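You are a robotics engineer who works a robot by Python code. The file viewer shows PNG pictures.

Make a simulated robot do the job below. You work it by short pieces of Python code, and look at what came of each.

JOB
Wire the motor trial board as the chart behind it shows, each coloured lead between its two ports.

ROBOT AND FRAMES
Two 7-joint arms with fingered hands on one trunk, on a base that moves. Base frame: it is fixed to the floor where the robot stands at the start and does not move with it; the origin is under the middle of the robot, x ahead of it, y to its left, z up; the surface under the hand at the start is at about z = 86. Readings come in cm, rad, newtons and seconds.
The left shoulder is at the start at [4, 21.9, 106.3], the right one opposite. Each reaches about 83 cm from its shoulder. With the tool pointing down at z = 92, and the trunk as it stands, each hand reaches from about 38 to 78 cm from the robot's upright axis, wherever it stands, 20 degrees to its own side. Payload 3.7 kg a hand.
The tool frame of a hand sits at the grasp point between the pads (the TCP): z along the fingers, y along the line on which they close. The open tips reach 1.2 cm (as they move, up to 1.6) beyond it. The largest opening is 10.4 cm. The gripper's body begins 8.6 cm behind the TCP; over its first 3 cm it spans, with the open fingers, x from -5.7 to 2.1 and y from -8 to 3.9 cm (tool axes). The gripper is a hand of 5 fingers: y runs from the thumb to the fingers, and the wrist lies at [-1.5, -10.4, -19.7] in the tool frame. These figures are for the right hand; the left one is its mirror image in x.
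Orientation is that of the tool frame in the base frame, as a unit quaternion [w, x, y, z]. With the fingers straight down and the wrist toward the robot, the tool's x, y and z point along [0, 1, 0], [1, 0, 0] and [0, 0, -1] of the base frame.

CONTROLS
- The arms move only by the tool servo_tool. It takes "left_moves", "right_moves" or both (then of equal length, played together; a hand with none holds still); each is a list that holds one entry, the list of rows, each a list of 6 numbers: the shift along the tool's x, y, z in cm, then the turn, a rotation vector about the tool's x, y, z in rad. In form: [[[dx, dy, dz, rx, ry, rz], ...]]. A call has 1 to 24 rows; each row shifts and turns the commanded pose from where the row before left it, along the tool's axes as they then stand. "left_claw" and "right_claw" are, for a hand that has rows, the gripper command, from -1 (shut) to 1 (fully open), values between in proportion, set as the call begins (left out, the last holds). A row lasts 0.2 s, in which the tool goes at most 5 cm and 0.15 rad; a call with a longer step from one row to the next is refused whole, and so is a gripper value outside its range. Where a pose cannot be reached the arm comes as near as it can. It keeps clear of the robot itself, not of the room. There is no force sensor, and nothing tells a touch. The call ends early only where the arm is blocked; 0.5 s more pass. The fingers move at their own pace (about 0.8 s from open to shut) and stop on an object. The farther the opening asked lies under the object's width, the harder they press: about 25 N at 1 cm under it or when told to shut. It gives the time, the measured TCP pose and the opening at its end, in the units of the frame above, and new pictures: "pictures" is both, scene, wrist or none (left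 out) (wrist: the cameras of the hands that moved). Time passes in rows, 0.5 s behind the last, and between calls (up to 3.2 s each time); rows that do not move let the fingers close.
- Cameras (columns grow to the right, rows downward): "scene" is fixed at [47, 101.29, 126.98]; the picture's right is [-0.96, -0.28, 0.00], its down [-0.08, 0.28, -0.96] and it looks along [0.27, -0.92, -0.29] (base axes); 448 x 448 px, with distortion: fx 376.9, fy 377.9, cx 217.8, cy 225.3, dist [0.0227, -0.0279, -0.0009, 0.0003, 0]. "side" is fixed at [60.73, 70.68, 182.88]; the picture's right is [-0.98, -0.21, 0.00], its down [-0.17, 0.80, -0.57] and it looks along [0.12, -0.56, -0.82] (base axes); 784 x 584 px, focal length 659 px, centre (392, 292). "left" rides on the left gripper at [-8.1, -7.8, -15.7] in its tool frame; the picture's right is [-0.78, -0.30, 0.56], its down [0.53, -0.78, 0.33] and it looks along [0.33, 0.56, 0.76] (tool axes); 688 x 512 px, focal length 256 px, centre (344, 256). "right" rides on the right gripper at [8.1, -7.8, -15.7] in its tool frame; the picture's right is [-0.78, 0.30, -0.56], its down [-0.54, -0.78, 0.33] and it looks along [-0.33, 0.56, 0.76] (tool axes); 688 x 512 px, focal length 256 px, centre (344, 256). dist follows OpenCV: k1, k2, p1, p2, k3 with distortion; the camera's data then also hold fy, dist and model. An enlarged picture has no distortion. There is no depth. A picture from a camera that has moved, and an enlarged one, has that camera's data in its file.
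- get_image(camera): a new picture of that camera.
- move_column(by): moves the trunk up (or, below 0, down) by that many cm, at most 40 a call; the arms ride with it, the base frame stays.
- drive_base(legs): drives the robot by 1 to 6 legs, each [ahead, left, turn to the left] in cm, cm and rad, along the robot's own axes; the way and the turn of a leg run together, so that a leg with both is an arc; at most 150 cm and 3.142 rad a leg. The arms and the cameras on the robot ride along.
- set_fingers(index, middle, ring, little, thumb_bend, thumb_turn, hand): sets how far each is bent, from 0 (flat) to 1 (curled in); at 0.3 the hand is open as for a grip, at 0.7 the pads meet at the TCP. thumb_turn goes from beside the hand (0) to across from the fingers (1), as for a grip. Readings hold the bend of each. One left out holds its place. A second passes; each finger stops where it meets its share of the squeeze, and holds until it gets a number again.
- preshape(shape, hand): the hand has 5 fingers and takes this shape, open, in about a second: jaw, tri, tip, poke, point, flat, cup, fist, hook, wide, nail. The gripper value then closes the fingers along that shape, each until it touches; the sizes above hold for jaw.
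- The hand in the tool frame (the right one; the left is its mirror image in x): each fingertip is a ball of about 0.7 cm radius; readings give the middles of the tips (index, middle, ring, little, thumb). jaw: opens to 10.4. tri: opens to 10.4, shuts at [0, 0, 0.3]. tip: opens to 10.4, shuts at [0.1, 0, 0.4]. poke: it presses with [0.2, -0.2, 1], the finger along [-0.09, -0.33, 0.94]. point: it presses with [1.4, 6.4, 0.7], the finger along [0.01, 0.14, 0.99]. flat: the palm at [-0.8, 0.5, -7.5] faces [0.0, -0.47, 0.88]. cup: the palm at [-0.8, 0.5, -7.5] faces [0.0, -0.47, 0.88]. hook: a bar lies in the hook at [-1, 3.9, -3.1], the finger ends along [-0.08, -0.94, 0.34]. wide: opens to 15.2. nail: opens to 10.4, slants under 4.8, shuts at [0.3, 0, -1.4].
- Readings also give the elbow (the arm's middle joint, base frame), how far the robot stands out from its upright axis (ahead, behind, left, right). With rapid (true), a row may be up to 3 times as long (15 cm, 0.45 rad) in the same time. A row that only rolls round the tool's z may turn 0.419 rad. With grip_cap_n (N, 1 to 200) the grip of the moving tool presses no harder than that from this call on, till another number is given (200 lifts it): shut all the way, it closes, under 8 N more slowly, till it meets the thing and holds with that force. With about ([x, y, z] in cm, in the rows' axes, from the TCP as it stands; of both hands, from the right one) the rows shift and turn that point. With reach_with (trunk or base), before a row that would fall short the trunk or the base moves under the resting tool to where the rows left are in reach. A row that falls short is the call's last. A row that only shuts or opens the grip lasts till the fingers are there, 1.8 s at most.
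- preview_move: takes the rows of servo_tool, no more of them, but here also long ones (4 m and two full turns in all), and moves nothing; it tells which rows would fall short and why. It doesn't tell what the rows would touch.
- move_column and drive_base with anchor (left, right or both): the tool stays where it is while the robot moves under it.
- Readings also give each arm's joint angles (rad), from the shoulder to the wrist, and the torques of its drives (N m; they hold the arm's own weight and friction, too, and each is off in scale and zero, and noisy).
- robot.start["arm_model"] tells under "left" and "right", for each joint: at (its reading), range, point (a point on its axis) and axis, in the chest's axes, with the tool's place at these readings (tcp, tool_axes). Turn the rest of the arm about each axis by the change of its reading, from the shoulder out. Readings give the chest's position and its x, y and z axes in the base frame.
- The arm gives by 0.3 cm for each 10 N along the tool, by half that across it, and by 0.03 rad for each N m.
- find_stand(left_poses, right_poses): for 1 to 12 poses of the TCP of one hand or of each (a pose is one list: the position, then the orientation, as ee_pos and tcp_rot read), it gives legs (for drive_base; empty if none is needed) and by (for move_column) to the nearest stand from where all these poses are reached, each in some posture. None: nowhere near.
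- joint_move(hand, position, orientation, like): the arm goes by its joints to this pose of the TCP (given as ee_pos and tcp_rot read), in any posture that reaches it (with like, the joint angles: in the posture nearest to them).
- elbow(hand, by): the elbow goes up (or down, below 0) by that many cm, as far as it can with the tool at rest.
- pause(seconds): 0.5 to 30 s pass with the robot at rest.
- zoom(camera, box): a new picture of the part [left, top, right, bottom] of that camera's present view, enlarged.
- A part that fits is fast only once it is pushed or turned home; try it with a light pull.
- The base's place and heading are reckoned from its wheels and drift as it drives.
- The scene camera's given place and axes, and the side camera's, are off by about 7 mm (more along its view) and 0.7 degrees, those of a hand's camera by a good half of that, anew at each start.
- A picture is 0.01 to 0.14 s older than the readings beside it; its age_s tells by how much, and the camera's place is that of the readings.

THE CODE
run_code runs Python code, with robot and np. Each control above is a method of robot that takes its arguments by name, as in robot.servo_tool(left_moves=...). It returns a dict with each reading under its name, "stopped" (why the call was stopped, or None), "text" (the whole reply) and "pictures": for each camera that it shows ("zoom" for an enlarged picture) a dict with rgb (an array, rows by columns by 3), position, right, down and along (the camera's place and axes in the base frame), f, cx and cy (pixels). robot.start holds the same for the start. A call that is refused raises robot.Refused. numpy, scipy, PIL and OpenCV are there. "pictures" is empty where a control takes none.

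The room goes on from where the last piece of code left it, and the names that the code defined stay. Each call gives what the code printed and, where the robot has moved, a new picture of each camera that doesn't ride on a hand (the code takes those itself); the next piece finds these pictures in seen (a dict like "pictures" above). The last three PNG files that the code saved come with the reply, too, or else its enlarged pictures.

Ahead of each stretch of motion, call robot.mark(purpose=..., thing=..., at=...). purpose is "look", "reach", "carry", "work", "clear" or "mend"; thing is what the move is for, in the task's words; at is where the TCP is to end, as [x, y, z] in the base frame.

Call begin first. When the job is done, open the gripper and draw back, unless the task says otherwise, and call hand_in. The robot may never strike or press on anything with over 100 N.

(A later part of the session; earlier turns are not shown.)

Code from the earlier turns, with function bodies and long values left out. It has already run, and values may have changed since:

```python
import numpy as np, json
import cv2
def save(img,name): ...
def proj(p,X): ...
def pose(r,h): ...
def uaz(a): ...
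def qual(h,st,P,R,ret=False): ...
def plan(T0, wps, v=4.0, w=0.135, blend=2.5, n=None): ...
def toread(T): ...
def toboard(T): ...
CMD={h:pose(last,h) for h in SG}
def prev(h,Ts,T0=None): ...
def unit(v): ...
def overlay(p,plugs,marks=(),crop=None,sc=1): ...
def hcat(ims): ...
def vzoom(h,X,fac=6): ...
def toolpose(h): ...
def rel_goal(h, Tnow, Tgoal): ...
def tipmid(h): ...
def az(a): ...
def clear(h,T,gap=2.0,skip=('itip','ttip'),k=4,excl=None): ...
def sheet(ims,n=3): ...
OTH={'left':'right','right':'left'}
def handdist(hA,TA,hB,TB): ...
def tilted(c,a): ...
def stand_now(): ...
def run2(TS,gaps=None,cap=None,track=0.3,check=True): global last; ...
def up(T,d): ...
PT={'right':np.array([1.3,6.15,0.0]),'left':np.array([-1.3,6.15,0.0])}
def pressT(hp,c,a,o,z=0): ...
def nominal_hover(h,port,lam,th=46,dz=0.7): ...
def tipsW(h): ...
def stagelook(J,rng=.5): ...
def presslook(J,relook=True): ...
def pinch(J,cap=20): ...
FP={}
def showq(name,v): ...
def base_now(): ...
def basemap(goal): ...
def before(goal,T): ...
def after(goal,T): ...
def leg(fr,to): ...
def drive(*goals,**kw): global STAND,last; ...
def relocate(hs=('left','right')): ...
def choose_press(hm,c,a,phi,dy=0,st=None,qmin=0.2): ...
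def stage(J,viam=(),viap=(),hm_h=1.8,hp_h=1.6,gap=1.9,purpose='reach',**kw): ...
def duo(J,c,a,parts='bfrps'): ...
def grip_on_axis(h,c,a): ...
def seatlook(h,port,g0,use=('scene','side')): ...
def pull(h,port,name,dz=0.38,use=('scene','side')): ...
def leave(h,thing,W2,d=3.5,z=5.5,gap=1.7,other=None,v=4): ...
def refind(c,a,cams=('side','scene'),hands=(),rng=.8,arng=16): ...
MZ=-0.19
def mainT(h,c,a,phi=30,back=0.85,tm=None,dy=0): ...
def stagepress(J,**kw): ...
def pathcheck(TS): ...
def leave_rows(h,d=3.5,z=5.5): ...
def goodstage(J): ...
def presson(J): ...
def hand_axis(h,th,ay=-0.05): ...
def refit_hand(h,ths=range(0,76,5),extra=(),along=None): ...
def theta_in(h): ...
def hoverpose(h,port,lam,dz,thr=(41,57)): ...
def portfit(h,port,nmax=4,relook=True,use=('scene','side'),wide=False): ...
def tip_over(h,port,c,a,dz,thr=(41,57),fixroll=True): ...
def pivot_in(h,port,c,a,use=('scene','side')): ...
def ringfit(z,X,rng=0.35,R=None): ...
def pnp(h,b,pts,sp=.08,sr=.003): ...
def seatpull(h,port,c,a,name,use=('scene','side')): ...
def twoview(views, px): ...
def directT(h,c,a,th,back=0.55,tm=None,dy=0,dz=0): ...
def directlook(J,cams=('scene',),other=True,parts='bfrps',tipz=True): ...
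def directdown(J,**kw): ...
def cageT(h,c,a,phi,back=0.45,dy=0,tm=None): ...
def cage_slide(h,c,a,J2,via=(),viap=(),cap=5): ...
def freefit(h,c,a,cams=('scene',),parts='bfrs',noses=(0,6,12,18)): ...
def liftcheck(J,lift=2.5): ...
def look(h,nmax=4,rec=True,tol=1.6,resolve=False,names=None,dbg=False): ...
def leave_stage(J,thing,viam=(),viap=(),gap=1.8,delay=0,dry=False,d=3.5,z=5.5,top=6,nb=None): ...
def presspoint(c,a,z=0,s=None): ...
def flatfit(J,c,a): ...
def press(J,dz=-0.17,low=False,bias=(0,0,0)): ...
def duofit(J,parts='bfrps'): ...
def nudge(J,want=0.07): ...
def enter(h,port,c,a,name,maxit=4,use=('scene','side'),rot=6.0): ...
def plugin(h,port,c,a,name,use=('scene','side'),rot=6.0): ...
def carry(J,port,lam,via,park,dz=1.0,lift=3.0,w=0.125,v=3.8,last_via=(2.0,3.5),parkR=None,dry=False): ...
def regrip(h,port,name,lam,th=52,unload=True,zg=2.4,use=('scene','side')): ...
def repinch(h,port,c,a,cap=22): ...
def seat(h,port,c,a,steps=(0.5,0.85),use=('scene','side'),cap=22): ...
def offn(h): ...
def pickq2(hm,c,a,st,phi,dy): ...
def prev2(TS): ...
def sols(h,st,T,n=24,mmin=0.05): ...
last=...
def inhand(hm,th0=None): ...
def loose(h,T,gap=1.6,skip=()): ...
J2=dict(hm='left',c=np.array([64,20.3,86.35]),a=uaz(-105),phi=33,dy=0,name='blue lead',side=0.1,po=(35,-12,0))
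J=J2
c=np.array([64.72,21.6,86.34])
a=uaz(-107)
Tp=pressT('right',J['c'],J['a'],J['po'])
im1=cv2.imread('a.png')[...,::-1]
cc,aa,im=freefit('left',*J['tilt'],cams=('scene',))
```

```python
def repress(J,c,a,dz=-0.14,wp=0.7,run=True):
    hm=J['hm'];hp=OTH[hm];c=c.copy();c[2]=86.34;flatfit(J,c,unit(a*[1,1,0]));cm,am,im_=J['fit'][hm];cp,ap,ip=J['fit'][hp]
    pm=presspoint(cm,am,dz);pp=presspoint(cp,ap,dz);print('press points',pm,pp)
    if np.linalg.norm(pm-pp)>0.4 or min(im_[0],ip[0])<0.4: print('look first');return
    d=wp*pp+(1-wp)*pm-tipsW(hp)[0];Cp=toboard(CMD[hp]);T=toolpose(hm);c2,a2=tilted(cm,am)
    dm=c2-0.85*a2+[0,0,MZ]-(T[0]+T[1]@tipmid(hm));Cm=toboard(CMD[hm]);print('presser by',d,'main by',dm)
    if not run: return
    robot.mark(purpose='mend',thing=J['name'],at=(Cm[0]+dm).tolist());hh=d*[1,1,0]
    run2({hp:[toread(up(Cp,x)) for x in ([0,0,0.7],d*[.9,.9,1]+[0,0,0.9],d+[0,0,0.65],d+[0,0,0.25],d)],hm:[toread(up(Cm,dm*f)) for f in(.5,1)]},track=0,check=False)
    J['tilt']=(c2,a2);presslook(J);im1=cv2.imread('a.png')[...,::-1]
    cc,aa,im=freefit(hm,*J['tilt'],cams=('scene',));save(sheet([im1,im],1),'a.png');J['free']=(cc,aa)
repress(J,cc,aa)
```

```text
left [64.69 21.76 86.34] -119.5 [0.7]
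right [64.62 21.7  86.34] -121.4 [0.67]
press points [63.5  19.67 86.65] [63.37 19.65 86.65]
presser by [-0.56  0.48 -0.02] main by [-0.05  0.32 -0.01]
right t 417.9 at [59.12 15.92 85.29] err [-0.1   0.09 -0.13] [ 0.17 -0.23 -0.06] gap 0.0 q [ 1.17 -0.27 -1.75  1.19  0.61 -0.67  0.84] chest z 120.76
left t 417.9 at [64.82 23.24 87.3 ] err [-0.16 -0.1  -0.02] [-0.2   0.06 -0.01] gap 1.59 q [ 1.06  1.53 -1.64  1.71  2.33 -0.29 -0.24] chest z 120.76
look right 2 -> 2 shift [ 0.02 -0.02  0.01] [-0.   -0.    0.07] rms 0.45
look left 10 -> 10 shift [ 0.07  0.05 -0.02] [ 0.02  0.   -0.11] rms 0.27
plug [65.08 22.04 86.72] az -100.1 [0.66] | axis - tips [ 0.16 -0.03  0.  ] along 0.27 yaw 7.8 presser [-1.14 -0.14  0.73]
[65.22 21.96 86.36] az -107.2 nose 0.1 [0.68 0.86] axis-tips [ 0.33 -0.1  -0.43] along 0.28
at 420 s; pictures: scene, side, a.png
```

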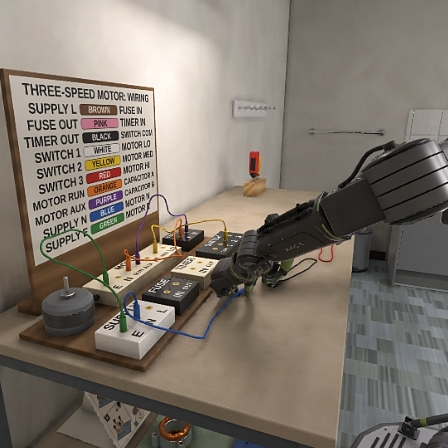

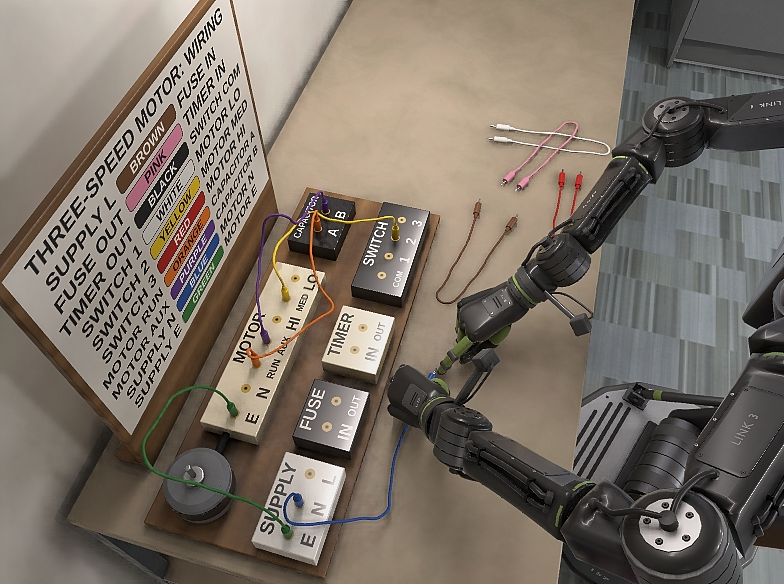

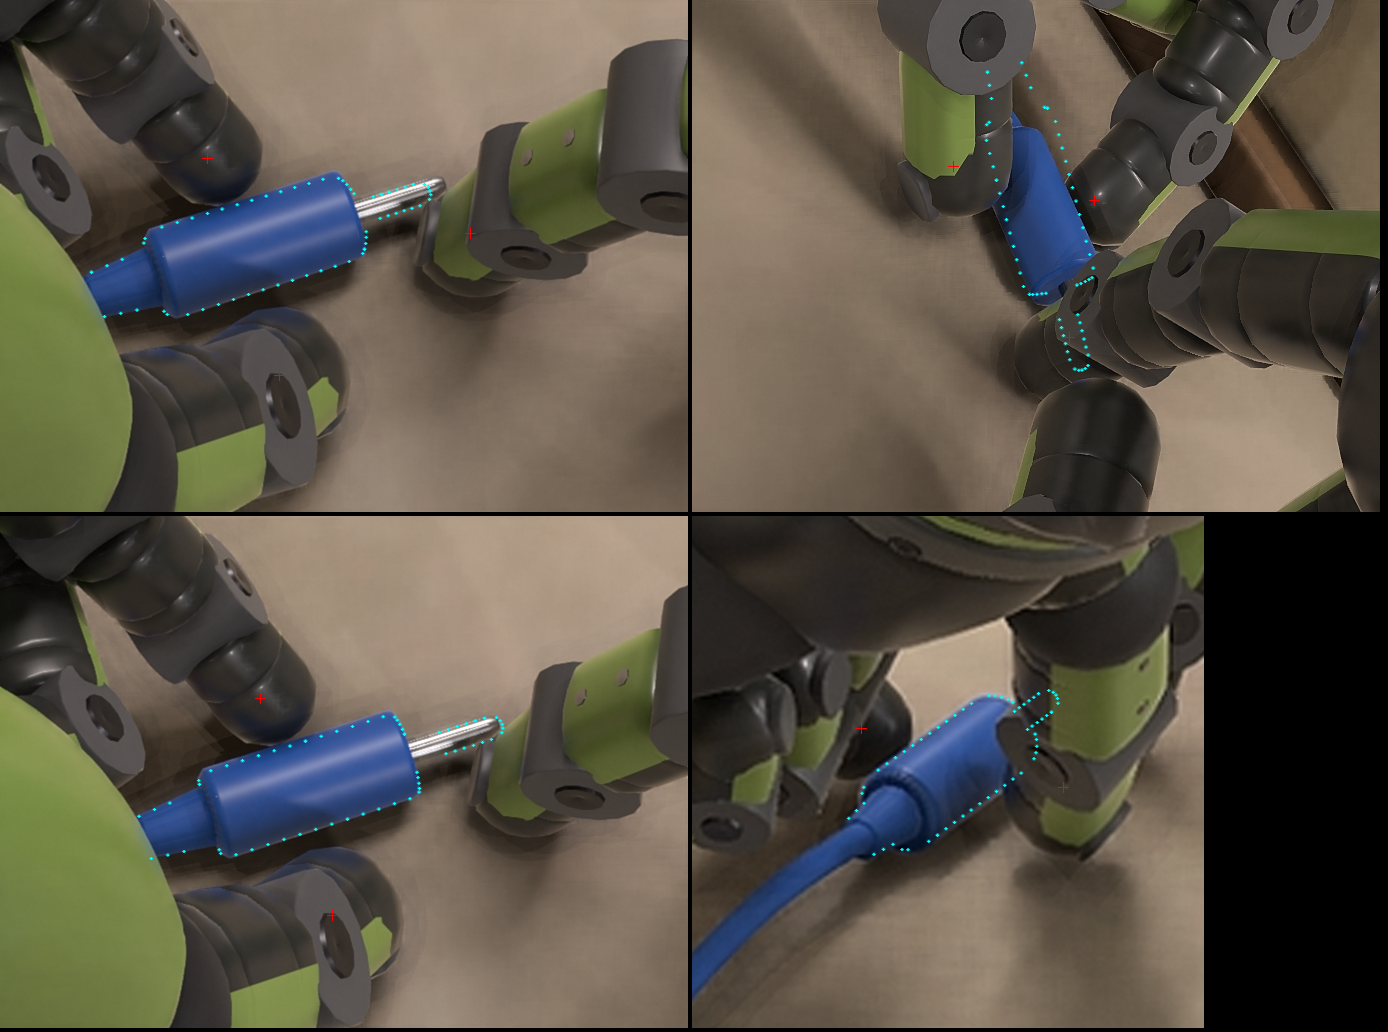

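```python
def overpin(J,c,a,fm=(0.6,1.0),hz_=0.85):
    hm=J['hm'];hp=OTH[hm];d=presspoint(c,a,hz_)-tipsW(hp)[0];Cp=toboard(CMD[hp]);T=toolpose(hm);c2,a2=tilted(c,a)
    dm=c2-0.85*a2+[0,0,MZ]-(T[0]+T[1]@tipmid(hm));ah=unit(a*[1,1,0]);al=(dm@ah)*ah;dm=al*fm[1]+(dm-al)*[fm[0],fm[0],1];Cm=toboard(CMD[hm]);print('presser by',d,'main by',dm)
    robot.mark(purpose='mend',thing=J['name'],at=(Cm[0]+dm).tolist())
    run2({hp:[toread(up(Cp,x)) for x in ([0,0,d[2]*.9],d)],hm:[toread(up(Cm,dm*f)) for f in(.5,1)]},track=0,check=False)
    look(hp,2,rec=False);look(hm,3);c=c.copy();c[2]=86.34;flatfit(J,c,ah)
    for k in (hm,hp): print(k,'press point - tip',presspoint(*J['fit'][k][:2])-tipsW(hp)[0])
    T=toolpose(hm);print('main: plug - tips',J['fit'][hm][0]-(T[0]+T[1]@tipmid(hm)))
def pressnow(J,dz=-0.14,wp=0.65,bias=(0,0,0)):
    hm=J['hm'];hp=OTH[hm];cm,am,_=J['fit'][hm];cp,ap,_=J['fit'][hp]
    d=wp*presspoint(cp,ap,dz)+(1-wp)*presspoint(cm,am,dz)-tipsW(hp)[0]+bias;Cp=toboard(CMD[hp]);hh=d*[1,1,0]
    robot.mark(purpose='work',thing=J['name'],at=(Cp[0]+d).tolist())
    run2({hp:[toread(up(Cp,hh*f+[0,0,d[2]*g])) for f,g in ((1,.1),(1,.35),(1,.7),(1,1))]},track=0,check=False)
    J['tilt']=tilted(cm,am);presslook(J);im1=cv2.imread('a.png')[...,::-1]
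    cc,aa,im=freefit(hm,*J['tilt'],cams=('scene',));save(sheet([im1,im],1),'a.png');J['free']=(cc,aa)
overpin(J,*J['free'],fm=(0.3,1.0))
```

```text
presser by [ 0.95 -0.07  0.84] main by [ 0.19  0.28 -0.02]
right t 420.4 at [60.02 15.72 86.05] err [-0.14 -0.05 -0.21] [ 0.01 -0.04  0.04] gap 9.59 q [ 1.15 -0.28 -1.68  1.16  0.64 -0.69  0.74] chest z 121.06
left t 420.4 at [65.05 23.45 87.23] err [-0.13 -0.17 -0.07] [-0.35  0.08 -0.  ] gap 1.59 q [ 1.06  1.52 -1.64  1.7   2.37 -0.29 -0.27] chest z 121.06
look right 1 -> 1 shift [-0.05  0.01  0.01] [-0.01 -0.01  0.11] rms 0.52
look left 10 -> 10 shift [ 0.06 -0.03 -0.02] [-0.03 -0.04 -0.16] rms 0.31
left [65.26 21.93 86.34] -106.4 [0.62]
right [65.23 21.89 86.34] -108.8 [0.57]
left press point - tip [ 0.3   0.1  -0.65]
right press point - tip [ 0.17  0.09 -0.65]
main: plug - tips [ 0.06 -0.62 -0.41]
at 420 s; pictures: scene, side, a.png
```

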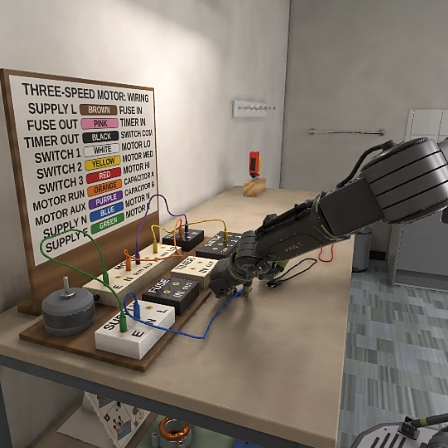

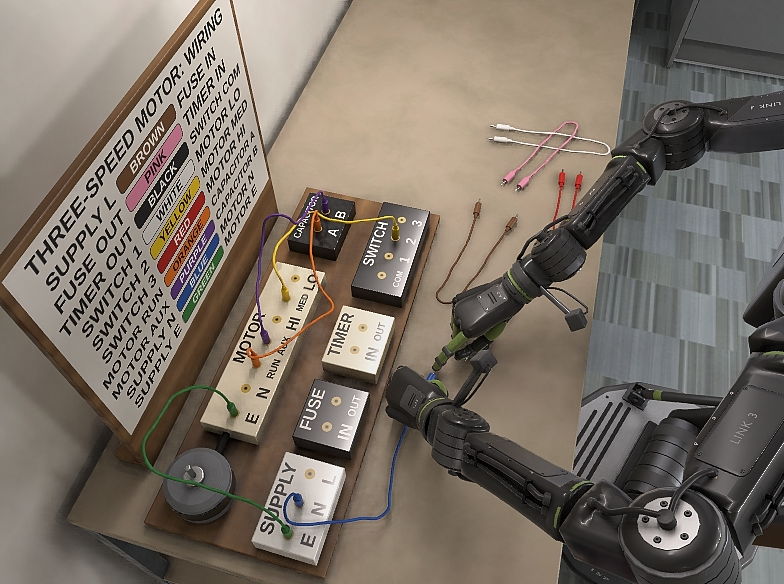

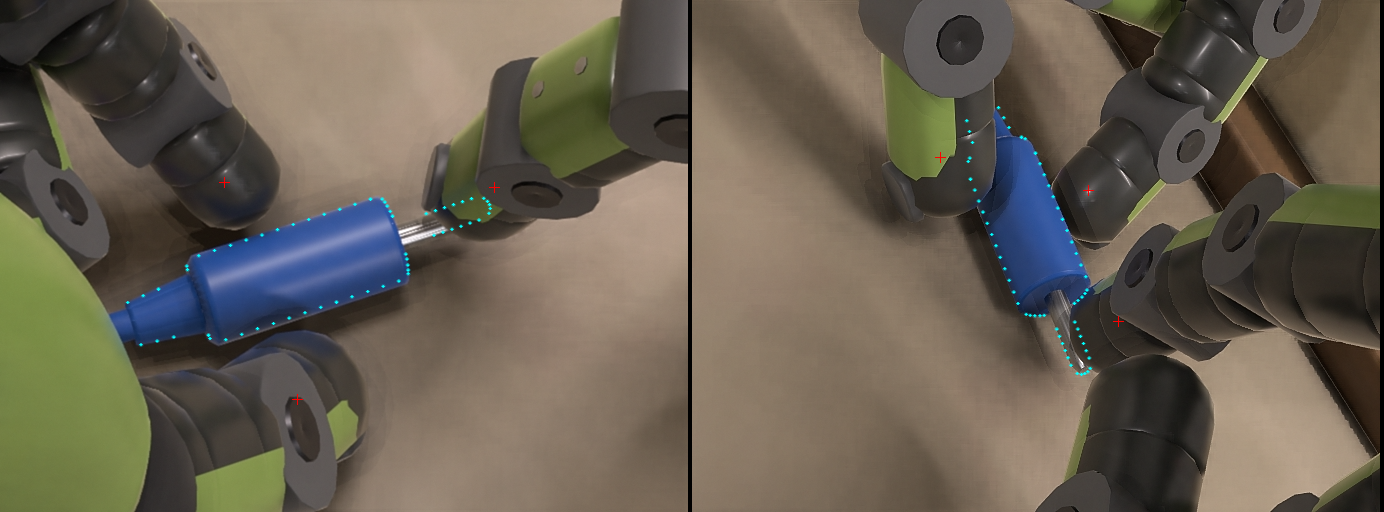

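```python
pressnow(J,wp=0.6)
```

```text
right t 421.7 at [60.3  15.89 85.55] err [-0.08  0.03  0.07] [ 0.22 -0.38 -0.06] gap 9.59 q [ 1.1  -0.28 -1.63  1.13  0.61 -0.69  0.69] chest z 120.94
look right 1 -> 1 shift [-0.06  0.03 -0.01] [-0.02  0.01  0.12] rms 0.58
look left 10 -> 10 shift [0.2  0.05 0.02] [ 0.07  0.11 -0.09] rms 0.40
plug [64.8  22.38 86.72] az -120.8 [0.27] | axis - tips [-0.17  0.08  0.06] along 0.36 yaw -12.0 presser [ 0.85 -0.92  0.8 ]
[64.99 22.23 86.2 ] az -129.4 nose -5.7 [0.34 0.48] axis-tips [ 0.05 -0.12 -0.6 ] along 0.33
at 423 s; pictures: scene, side, a.png
```

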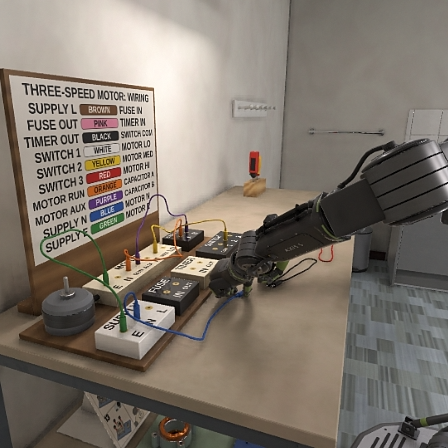

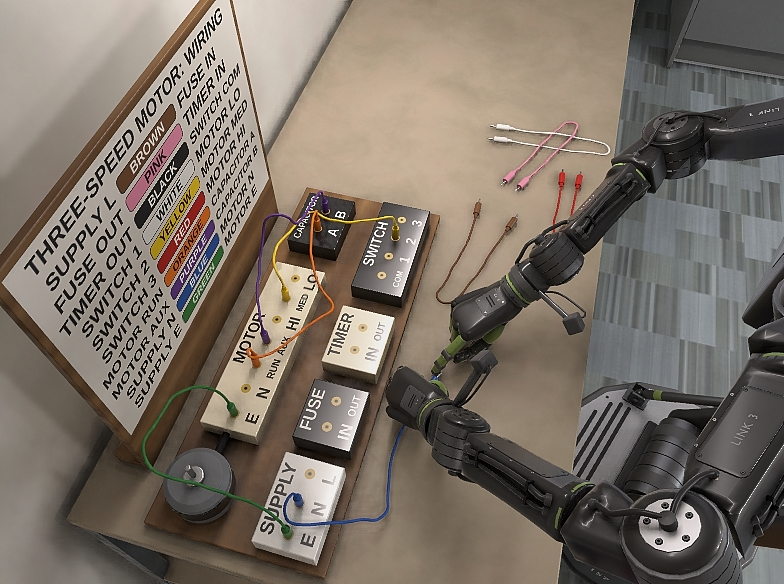

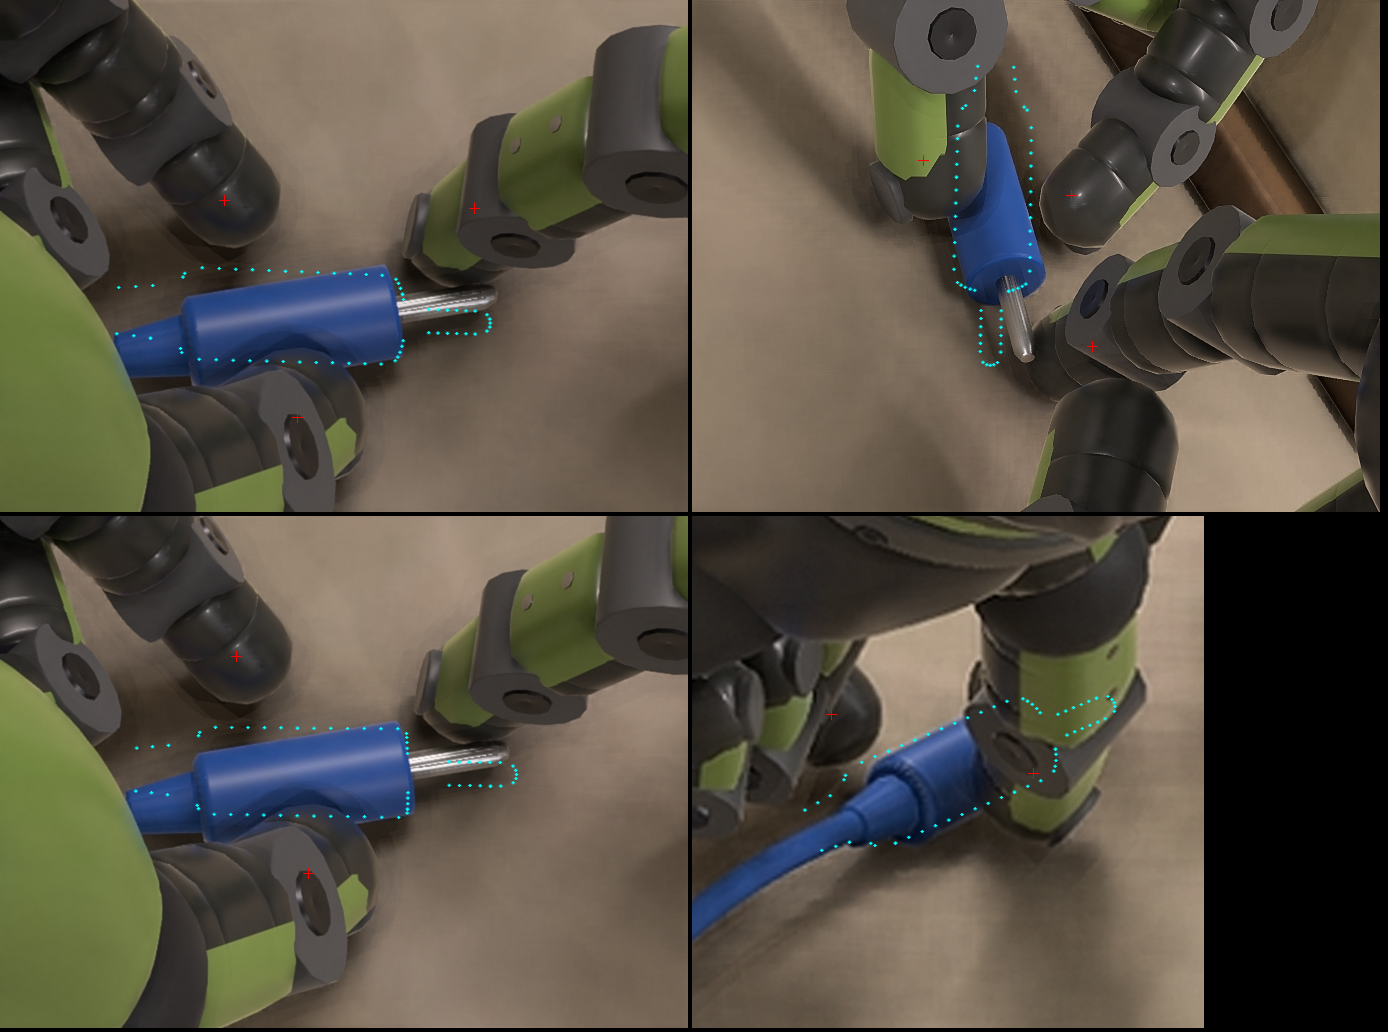

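```python
r=robot.get_image(camera='left');print({k:r[k] for k in r if k not in('pictures','text')})
look('right',2,rec=False);look('left',3,rec=False)
flatfit(J,np.array([64.9,22.1,86.34]),uaz(-113))
def ballov(p,X,r=0.68):
    im=p['rgb'].copy();d=unit(X-p['position']);e1=unit(np.cross(d,[0,0,1.]));e2=np.cross(d,e1)
    for t in np.linspace(0,2*np.pi,40):
        u,v=proj(p,X+r*(np.cos(t)*e1+np.sin(t)*e2));cv2.circle(im,(int(u),int(v)),1,(255,255,0),-1)
    q=dict(p);q['rgb']=im;return q
X=tipsW('right')[0];print(X,toolpose('left')[0],toboard(pose(last,'left'))[0])
ims=[]
for k in ('left','right'):
    z=vzoom(k,X-J['a']*1.2,6)
    for Y in (X,tipsW('left')[0],tipsW('left')[4]): z=ballov(z,Y)
    ims.append(overlay(z,[J['fit'][k][:2]]))
save(hcat(ims),'a.png')
```

```text
{'stopped': None, 'taken': ''}
look right 2 -> 2 shift [-0.13 -0.07  0.12] [ 0.08 -0.12  0.05] rms 0.81
look left 10 -> 10 shift [0.2  0.05 0.02] [ 0.06  0.11 -0.1 ] rms 0.33
left [64.83 22.36 86.34] -115.3 [0.67]
right [64.69 22.28 86.34] -118.1 [0.64]
[64.4  19.58 86.75] [65.19 22.8  87.03] [65.07 22.61 87.16]
at 423 s; pictures: a.png
```

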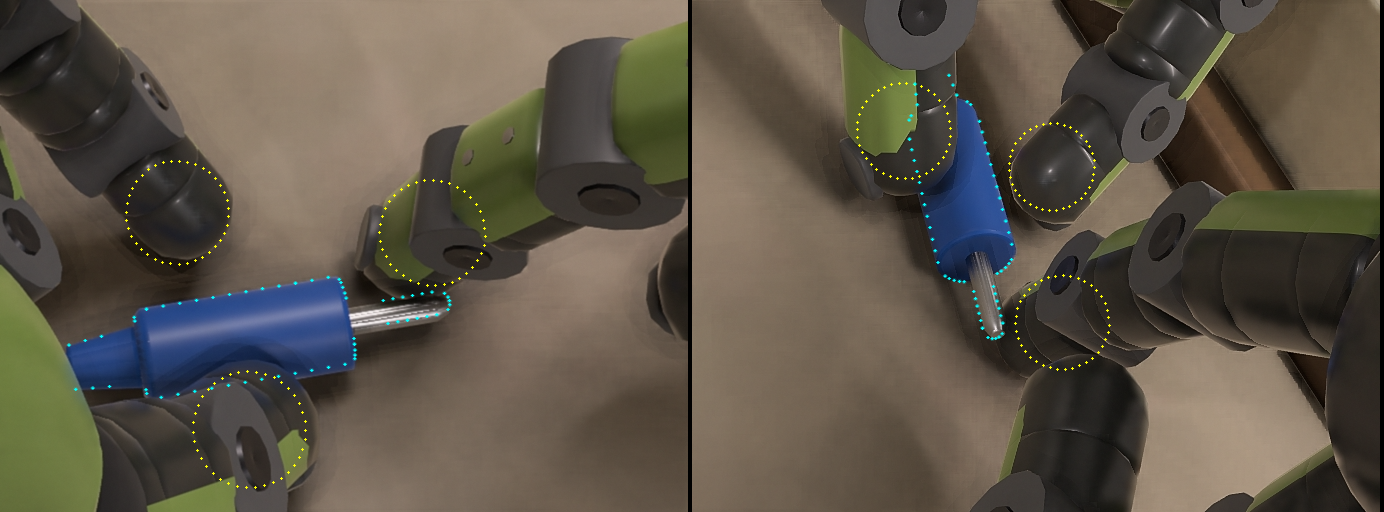

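```python
ce=np.array([65.25,22.15,86.34]);ae=uaz(-107.5)
Tm=mainT('left',ce,ae,33);print(clear('left',Tm,2.1,k=2))
for po in ((35,-12,0),(20,-12,0),(20,-12,10),(15,-12,15),(10,-12,20),(5,-12,25),(15,-5,15),(10,0,25),(0,0,30)):
    T=pressT('right',ce,ae,po,-0.15);print(po,'%.2f'%qual('right',stand_now(),*T),loose('right',T,skip=('blue',))[0],clear('right',T,k=1),np.round(handdist('left',Tm,'right',T),1),prev('right',[toread(up(T,1)),toread(T)])[:60].split('\n')[0])
```

```text
[(1.45, 'iDIP', 'table'), (1.56, 'lPIP', 'table')]
(35, -12, 0) 0.12 (0.69, 'tIP', 'black', 0) [(1.5, 'mDIP', 'table')] [8.  1.8] every row is in reach
(20, -12, 0) 0.05 (0.36, 'mDIP', 'black', 0) [(1.5, 'mDIP', 'table')] [7.8 1.8] every row is in reach
(20, -12, 10) 0.11 (-0.08, 'mDIP', 'black', 0) [(1.05, 'mDIP', 'table')] [8.2 1.9] every row is in reach
(15, -12, 15) 0.11 (-0.27, 'mDIP', 'black', 0) [(0.82, 'mDIP', 'table')] [8.4 1.9] every row is in reach
(10, -12, 20) 0.11 (-0.41, 'mDIP', 'black', 1) [(0.57, 'mDIP', 'table')] [8.5 1.9] every row is in reach
(5, -12, 25) 0.11 (-0.78, 'mDIP', 'black', 1) [(0.33, 'mDIP', 'table')] [8.6 1.9] every row is in reach
(15, -5, 15) 0.08 (0.39, 'mDIP', 'black', 0) [(1.53, 'mDIP', 'table')] [8.1 1.9] every row is in reach
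(10, 0, 25) 0.10 (0.32, 'mDIP', 'black', 0) [(1.38, 'lPIP', 'table')] [8.5 1.9] every row is in reach
(0, 0, 30) 0.11 (0.01, 'lPIP', 'black', 0) [(0.75, 'lPIP', 'table')] [8.2 1.9] every row is in reach
at 423 s; pictures: scene, side
```

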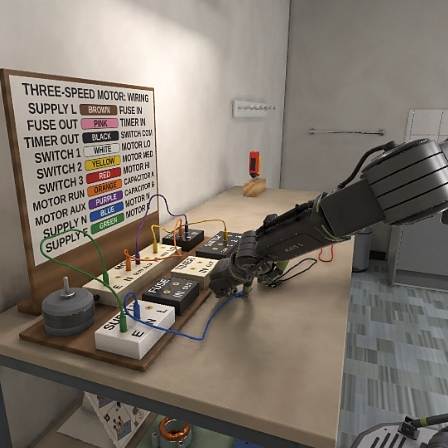

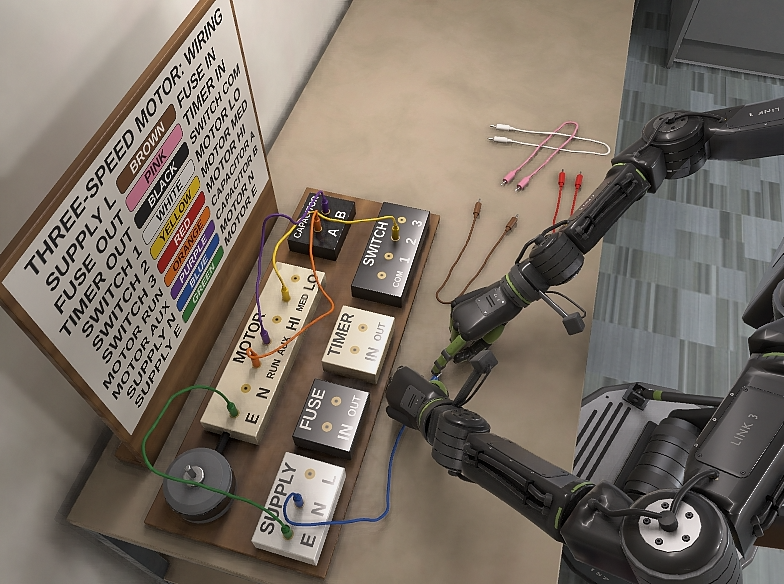

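```python
def overpin2(J,c,a,po,gap=2.1,hz_=1.0):
    hm=J['hm'];hp=OTH[hm];J['po']=po;PT[hp]=0.5*PT[hp]+0.5*np.array(last[hp+'_fingertips'][0])
    gp=rel_goal(hp,toolpose(hp),pressT(hp,c,a,po,hz_));Cp=toboard(CMD[hp]);T=toolpose(hm);c2,a2=tilted(c,a)
    dm=c2-0.85*a2+[0,0,MZ]-(T[0]+T[1]@tipmid(hm));Cm=toboard(CMD[hm]);print('main by',dm)
    robot.mark(purpose='mend',thing=J['name'],at=(Cm[0]+dm).tolist())
    P=[toread(up(Cp,0.9))]+plan(toread(up(Cp,0.9)),[toread(gp)],v=1.5,w=0.12)
    if not run2({hp:P,hm:[toread(up(Cm,dm*f)) for f in(.5,1)]},gaps={hm:gap},cap=20,track=0): return
    look(hp,2,rec=False);look(hm,3);c=c.copy();c[2]=86.34;flatfit(J,c,unit(a*[1,1,0]))
    for k in (hm,hp): print(k,'press point - tip',presspoint(*J['fit'][k][:2])-tipsW(hp)[0])
    T=toolpose(hm);print('main: plug - tips',J['fit'][hm][0]-(T[0]+T[1]@tipmid(hm)))
overpin2(J,np.array([65.3,22.15,86.34]),ae,(15,-5,15))
```

```text
main by [0.33 0.12 0.01]
right t 424.6 at [59.04 18.07 86.93] err [-0.1   0.1  -0.08] [-0.03 -0.05 -0.05] gap 0.0 q [ 1.02 -0.35 -1.49  1.11  0.58 -0.91  0.99] chest z 120.95
left t 424.6 at [65.35 23.79 87.28] err [-0.16  0.04 -0.02] [-0.35  0.08 -0.  ] gap 1.98 q [ 1.06  1.52 -1.63  1.69  2.37 -0.3  -0.27] chest z 120.95
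look right 8 -> 7 shift [ 0.03 -0.05  0.08] [ 0.05 -0.06 -0.1 ] rms 0.47
look left 10 -> 10 shift [0.11 0.02 0.02] [ 0.05  0.   -0.2 ] rms 0.30
left [65.02 22.3  86.34] -112.1 [0.74]
right [64.98 22.31 86.34] -114.1 [0.54]
left press point - tip [-0.81  0.07 -0.97]
right press point - tip [-0.93  0.11 -0.97]
main: plug - tips [-0.44 -0.47 -0.39]
at 425 s; pictures: scene, side, a.png
```

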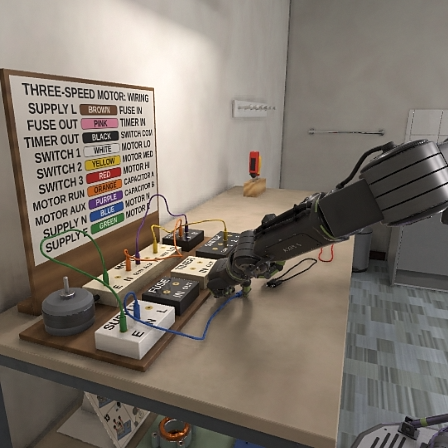

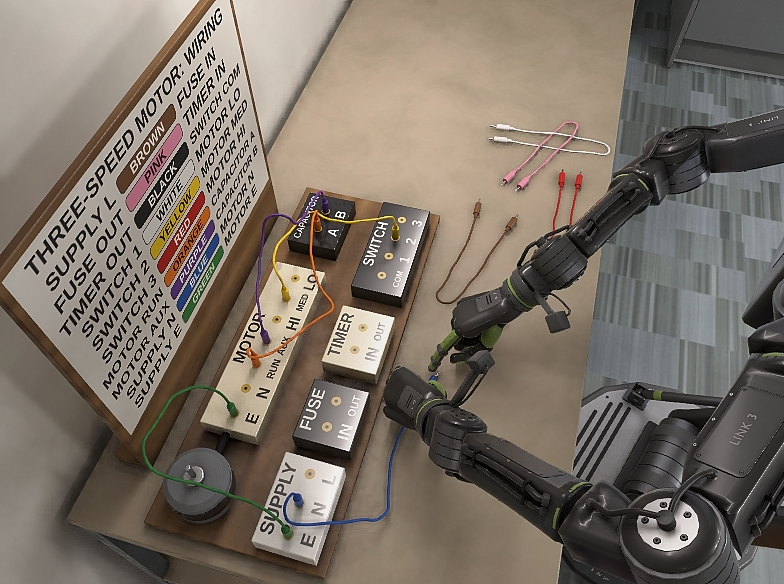

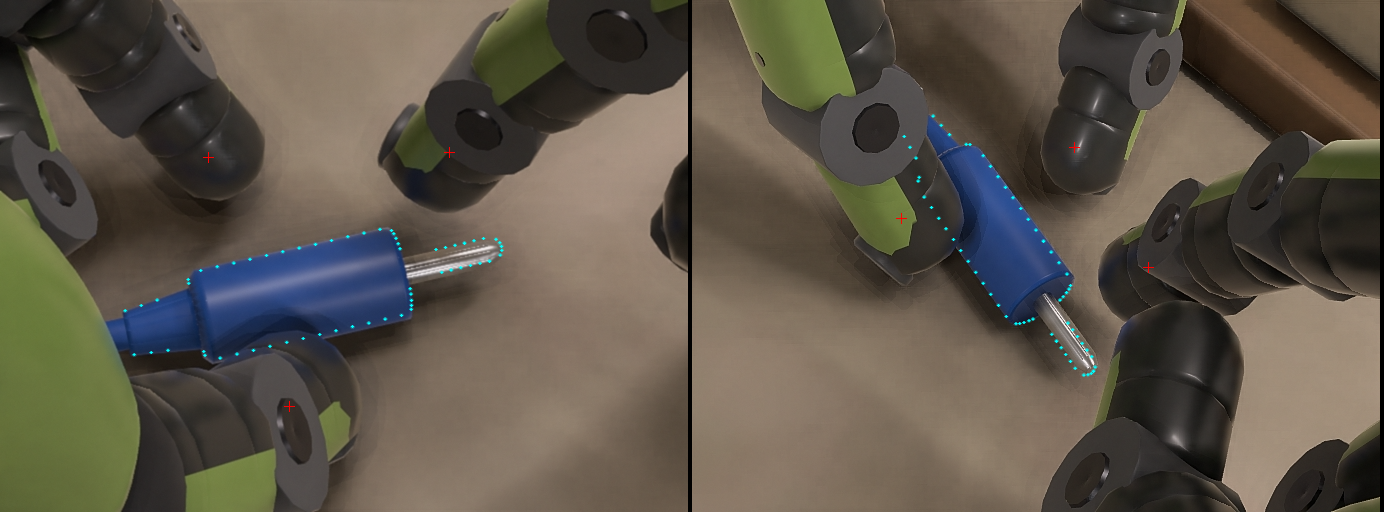

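```python
def pressnow(J,dz=-0.14,wp=0.6,bias=(0,0,0),centre=True):
    hm=J['hm'];hp=OTH[hm];cm,am,_=J['fit'][hm];cp,ap,_=J['fit'][hp]
    d=wp*presspoint(cp,ap,dz)+(1-wp)*presspoint(cm,am,dz)-tipsW(hp)[0]+bias;Cp=toboard(CMD[hp]);hh=d*[1,1,0]
    T=toolpose(hm);c2,a2=tilted(cm,am);dm=c2-0.8*a2+[0,0,MZ]-(T[0]+T[1]@tipmid(hm));print('presser by',d,'main by',dm)
    robot.mark(purpose='work',thing=J['name'],at=(Cp[0]+d).tolist())
    fs=((.7,0),(1,.05),(1,.25),(1,.5),(1,.75),(1,1)) if np.linalg.norm(hh)>0.35 else ((1,.1),(1,.35),(1,.7),(1,1))
    TS={hp:[toread(up(Cp,hh*f+[0,0,d[2]*g])) for f,g in fs]}
    if centre and np.linalg.norm(dm)>0.15: TS[hm]=[toread(up(toboard(CMD[hm]),dm*f)) for f in (.6,1)]
    run2(TS,track=0,check=False)
    J['tilt']=tilted(cm,am);presslook(J);im1=cv2.imread('a.png')[...,::-1]
    cc,aa,im=freefit(hm,*J['tilt'],cams=('scene',));save(sheet([im1,im],1),'a.png');J['free']=(cc,aa)
pressnow(J)
```

```text
presser by [-0.88  0.09 -1.11] main by [-0.23  0.04  0.02]
right t 426.1 at [58.37 18.19 86.09] err [0.11 0.14 0.19] [ 0.05 -0.71  0.02] gap 0.0 q [ 0.99 -0.33 -1.5   1.14  0.54 -0.9   1.02] chest z 120.77
left t 426.1 at [65.04 23.66 87.36] err [-0.24 -0.12  0.04] [-0.2   0.06 -0.01] gap 1.98 q [ 1.06  1.52 -1.63  1.69  2.37 -0.3  -0.28] chest z 120.77
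look right 8 -> 8 shift [ 0.04  0.08 -0.07] [-0.07  0.01 -0.16] rms 0.59
look left 10 -> 10 shift [ 0.03 -0.06 -0.08] [-0.01  0.02 -0.07] rms 0.37
plug [65.   22.28 86.72] az -112.1 [0.82] | axis - tips [-0.03 -0.02  0.12] along 0.59 yaw -3.7 presser [ 0.   -0.12  0.91]
[64.98 22.31 86.71] az -113.4 nose 15.1 [0.73 0.7 ] axis-tips [-0.04 -0.01  0.09] along 0.58
at 433 s; pictures: scene, side, a.png
```

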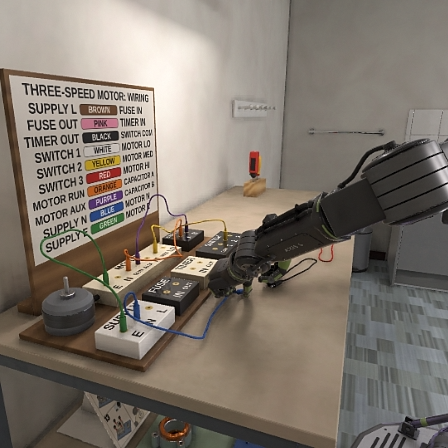

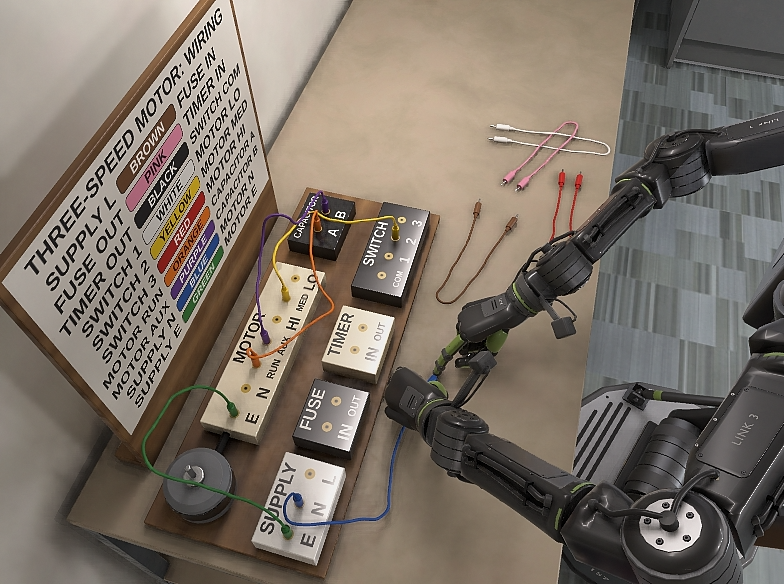

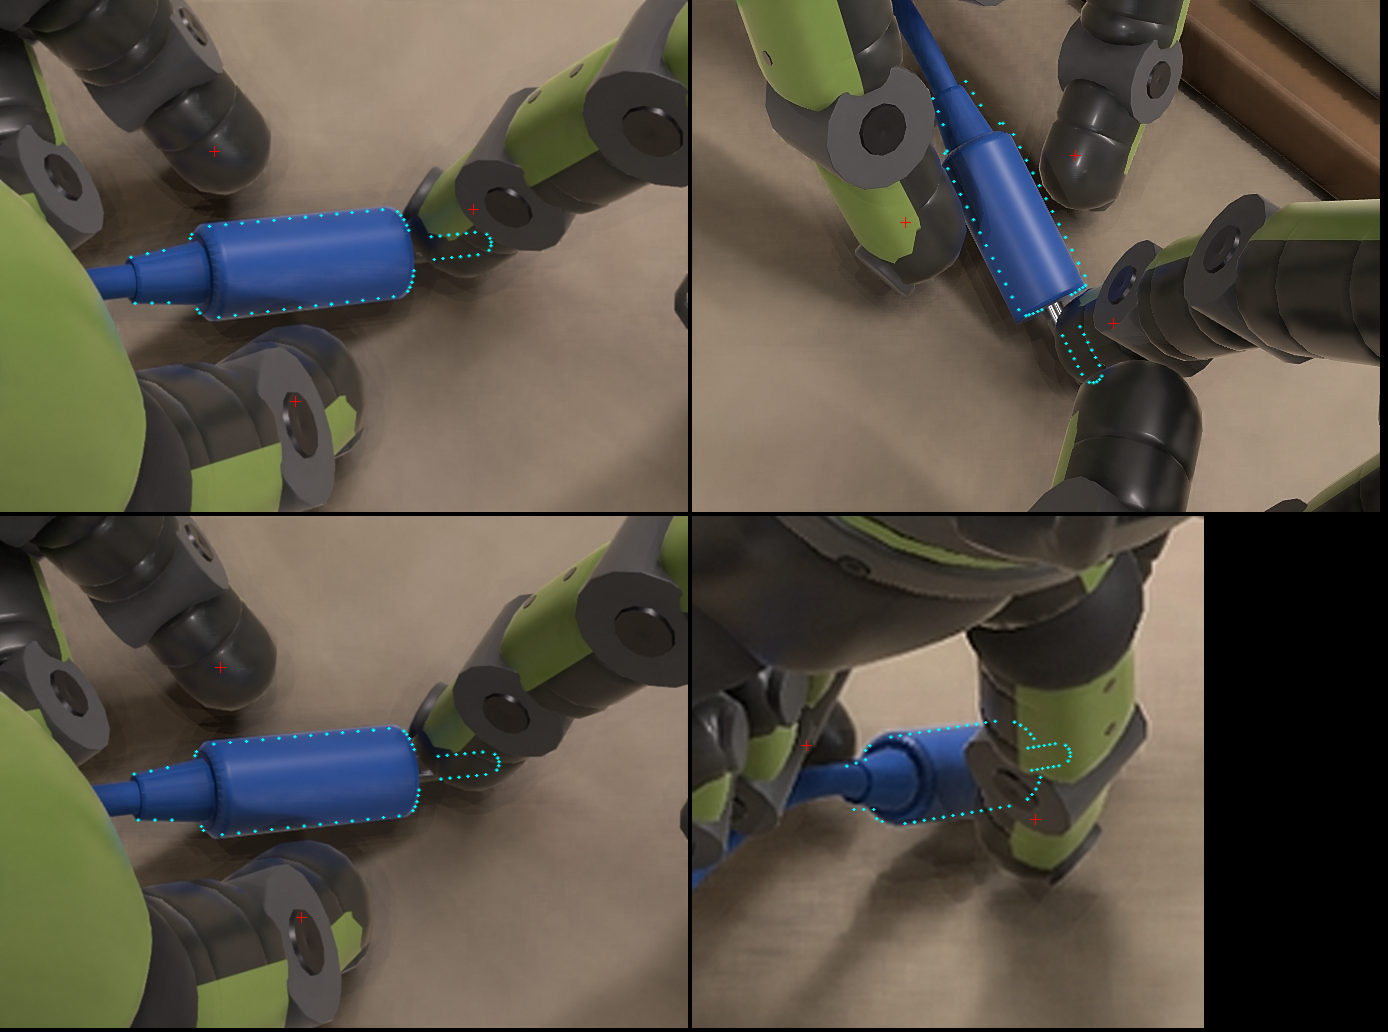

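```python
robot.mark(purpose='reach',thing='blue lead',at=toboard(CMD['left'])[0].tolist())
if pinch(J):
    ok,im=liftcheck(J);print(ok);save(im,'a.png')
```

```text
left t 434.3 at [65.06 23.68 87.33] err [-0.22 -0.1   0.01] [-0.35  0.08 -0.  ] gap 0.25 q [ 1.06  1.52 -1.63  1.69  2.37 -0.3  -0.27] chest z 120.76
tips [-0.2   0.84  0.44] [ 0.01 -1.26  0.28] apart 2.12
left t 435.8 at [65.2  23.73 89.75] err [-0.08 -0.05 -0.07] [-0.35  0.08 -0.  ] gap 0.17 q [ 1.1   1.56 -1.61  1.74  2.23 -0.35 -0.12] chest z 120.86
right t 435.8 at [56.   17.58 89.81] err [-0.13  0.06 -0.09] [-0.19 -0.09  0.1 ] gap 9.58 q [ 1.08 -0.27 -1.51  1.34  0.57 -1.03  1.11] chest z 120.86
tips [-0.05  0.82  0.51] [ 0.12 -1.28  0.32] apart 2.12
in hand [-0.37 -0.08  0.8 ] [-0.62 -0.08  0.78] th 51 along 0.54 [0.61]
True
at 436 s; pictures: scene, side, a.png
```

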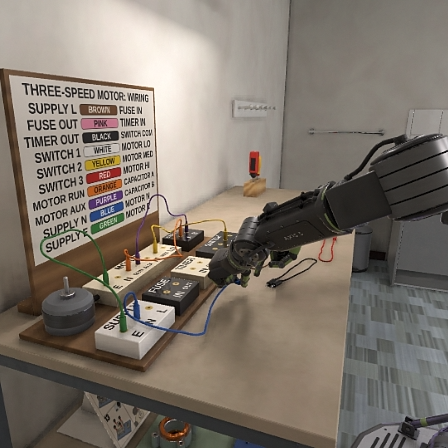

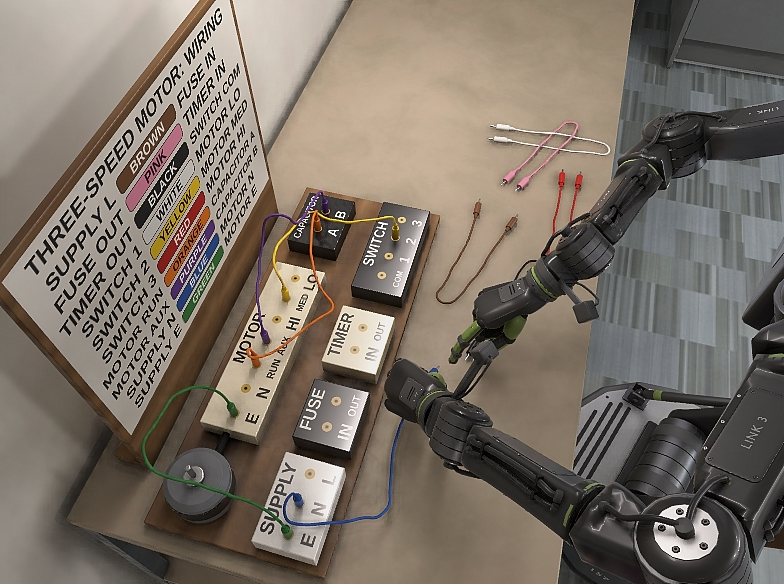

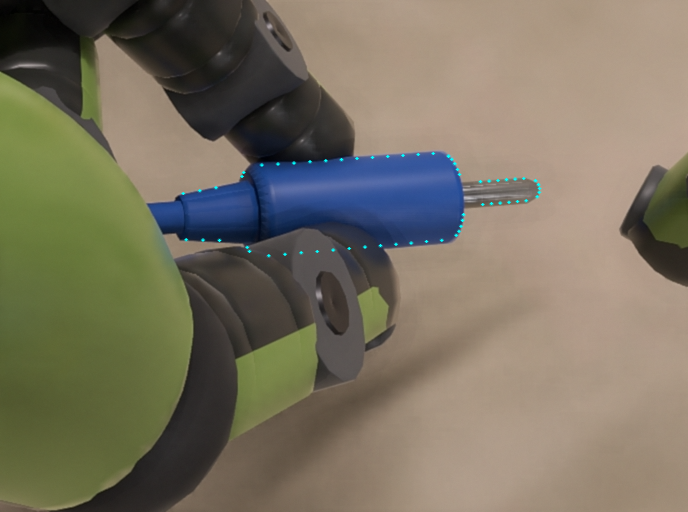

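```python
st=stand_now();print(st)
for nm in ('red','brown'):
    for k,(c,a) in enumerate(FP[nm]):
        print(nm,k,c,az(a),[ (phi,dy,pickq2('left',c,a,st,phi,dy)) for phi,dy in ((33,0),(33,-10))])
for p in ('SW_3','M_HI','SUP_L','FUSE_IN','FUSE_OUT','TIM_IN','TIM_OUT','SW_COM','SW_1','M_LO'):
    print(p,[(l,round(qual('left',st,*nominal_hover('left',p,l,50,-1.0)),2),clear('left',nominal_hover('left',p,l,50,-1.0),1.1,k=1)[0]) for l in (176,190,205)])
for lam in (178,184,190,196):
    H=hoverpose('left','M_N',lam,-0.4);print(lam,clear('left',H,1.1,k=3),clear('left',H,1.7,k=2),qual('left',st,*up(H,-1.5)))
```

```text
(np.float64(9.64), np.float64(4.98), -23.940383224735903, np.float64(14.599999999999994))
red 0 [ 47.36 -27.52  86.29] -90.36278264496381 [(33, 0, (np.float64(0.4844933560194105), np.float64(1.0521737595594587), (75, -12, -30))), (33, -10, (np.float64(0.5547528069032739), np.float64(1.0521737595594587), (75, -12, -30)))]
red 1 [ 44.05 -27.62  86.28] -95.96970886133411 [(33, 0, (np.float64(0.48594017960424535), np.float64(1.0586349761686655), (45, -12, 15))), (33, -10, (np.float64(0.553814033252523), np.float64(1.0586349761686655), (45, -12, 15)))]
brown 0 [ 62.69 -16.11  86.33] -92.56573251697537 [(33, 0, (np.float64(0.8673506458071858), np.float64(1.0181308594411997), (30, -12, 0))), (33, -10, (np.float64(0.9070235991074127), np.float64(1.0181308594411997), (30, -12, 0)))]
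brown 1 [ 55.9  -13.84  86.31] -110.79237758599986 [(33, 0, (np.float64(0.6788001961243697), np.float64(1.0445801248697), (75, -12, -30))), (33, -10, (np.float64(0.7505112349095104), np.float64(1.0445801248697), (75, -12, -30)))]
SW_3 [(176, np.float64(1.07), (1.24, 'tIP', 'plug SW_2')), (190, np.float64(1.03), (1.31, 'ttip', 'SW_3')), (205, np.float64(0.93), (1.31, 'ttip', 'SW_3'))]
M_HI [(176, np.float64(0.18), (0.98, 'iDIP', 'plug M_MED')), (190, np.float64(0.48), (0.61, 'iDIP', 'plug M_MED')), (205, np.float64(0.63), (0.34, 'iPIP', 'plug M_MED'))]
SUP_L [(176, np.float64(0.61), (1.23, 'tIP', 'plug SUP_N')), (190, np.float64(0.86), (1.31, 'ttip', 'SUP_L')), (205, np.float64(1.05), (1.31, 'ttip', 'SUP_L'))]
FUSE_IN [(176, np.float64(0.89), (1.31, 'ttip', 'FUSE_OUT')), (190, np.float64(1.08), (1.31, 'ttip', 'FUSE_OUT')), (205, np.float64(0.94), (1.31, 'ttip', 'FUSE_OUT'))]
FUSE_OUT [(176, np.float64(1.0), (1.31, 'ttip', 'FUSE_OUT')), (190, np.float64(0.99), (1.31, 'ttip', 'FUSE_OUT')), (205, np.float64(0.86), (1.31, 'ttip', 'FUSE_OUT'))]
TIM_IN [(176, np.float64(0.99), (1.31, 'ttip', 'TIM_OUT')), (190, np.float64(0.86), (1.31, 'ttip', 'TIM_OUT')), (205, np.float64(0.77), (1.31, 'ttip', 'TIM_OUT'))]
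TIM_OUT [(176, np.float64(0.95), (1.31, 'ttip', 'TIM_OUT')), (190, np.float64(0.83), (1.31, 'ttip', 'TIM_OUT')), (205, np.float64(0.76), (1.31, 'ttip', 'TIM_OUT'))]
SW_COM [(176, np.float64(0.93), (1.31, 'ttip', 'SW_3')), (190, np.float64(0.84), (1.31, 'ttip', 'SW_3')), (205, np.float64(0.82), (1.31, 'ttip', 'SW_3'))]
SW_1 [(176, np.float64(0.95), (0.98, 'iDIP', 'plug SW_2')), (190, np.float64(0.89), (0.61, 'iDIP', 'plug SW_2')), (205, np.float64(0.88), (0.33, 'iPIP', 'plug SW_2'))]
M_LO [(176, np.float64(0.29), (1.23, 'tIP', 'plug M_MED')), (190, np.float64(0.52), (1.31, 'ttip', 'M_LO')), (205, np.float64(0.61), (1.31, 'ttip', 'M_LO'))]
178 [(1.16, 'iDIP', 'plug M_RUN'), (1.18, 'tIP', 'plug M_E'), (1.51, 'iDIP', 'plug M_RUN')] [(0.89, 'iDIP', 'plug M_RUN'), (0.94, 'tIP', 'plug M_E')] -1
184 [(0.99, 'iDIP', 'plug M_RUN'), (1.37, 'iDIP', 'plug M_RUN'), (1.43, 'tIP', 'plug M_E')] [(0.7, 'iDIP', 'plug M_RUN'), (1.17, 'iDIP', 'plug M_RUN')] -1
190 [(0.85, 'iDIP', 'plug M_RUN'), (1.27, 'iDIP', 'plug M_RUN'), (1.6, 'ttip', 'plug M_E')] [(0.56, 'iDIP', 'plug M_RUN'), (1.07, 'iDIP', 'plug M_RUN')] -0.11740797418678484
196 [(0.77, 'iDIP', 'plug M_RUN'), (1.2, 'iDIP', 'plug M_RUN'), (1.61, 'iPIP', 'plug M_RUN')] [(0.48, 'iDIP', 'plug M_RUN'), (1.01, 'iDIP', 'plug M_RUN')] 0.19920234861243946
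at 436 s; pictures: none, as the robot has not moved
```

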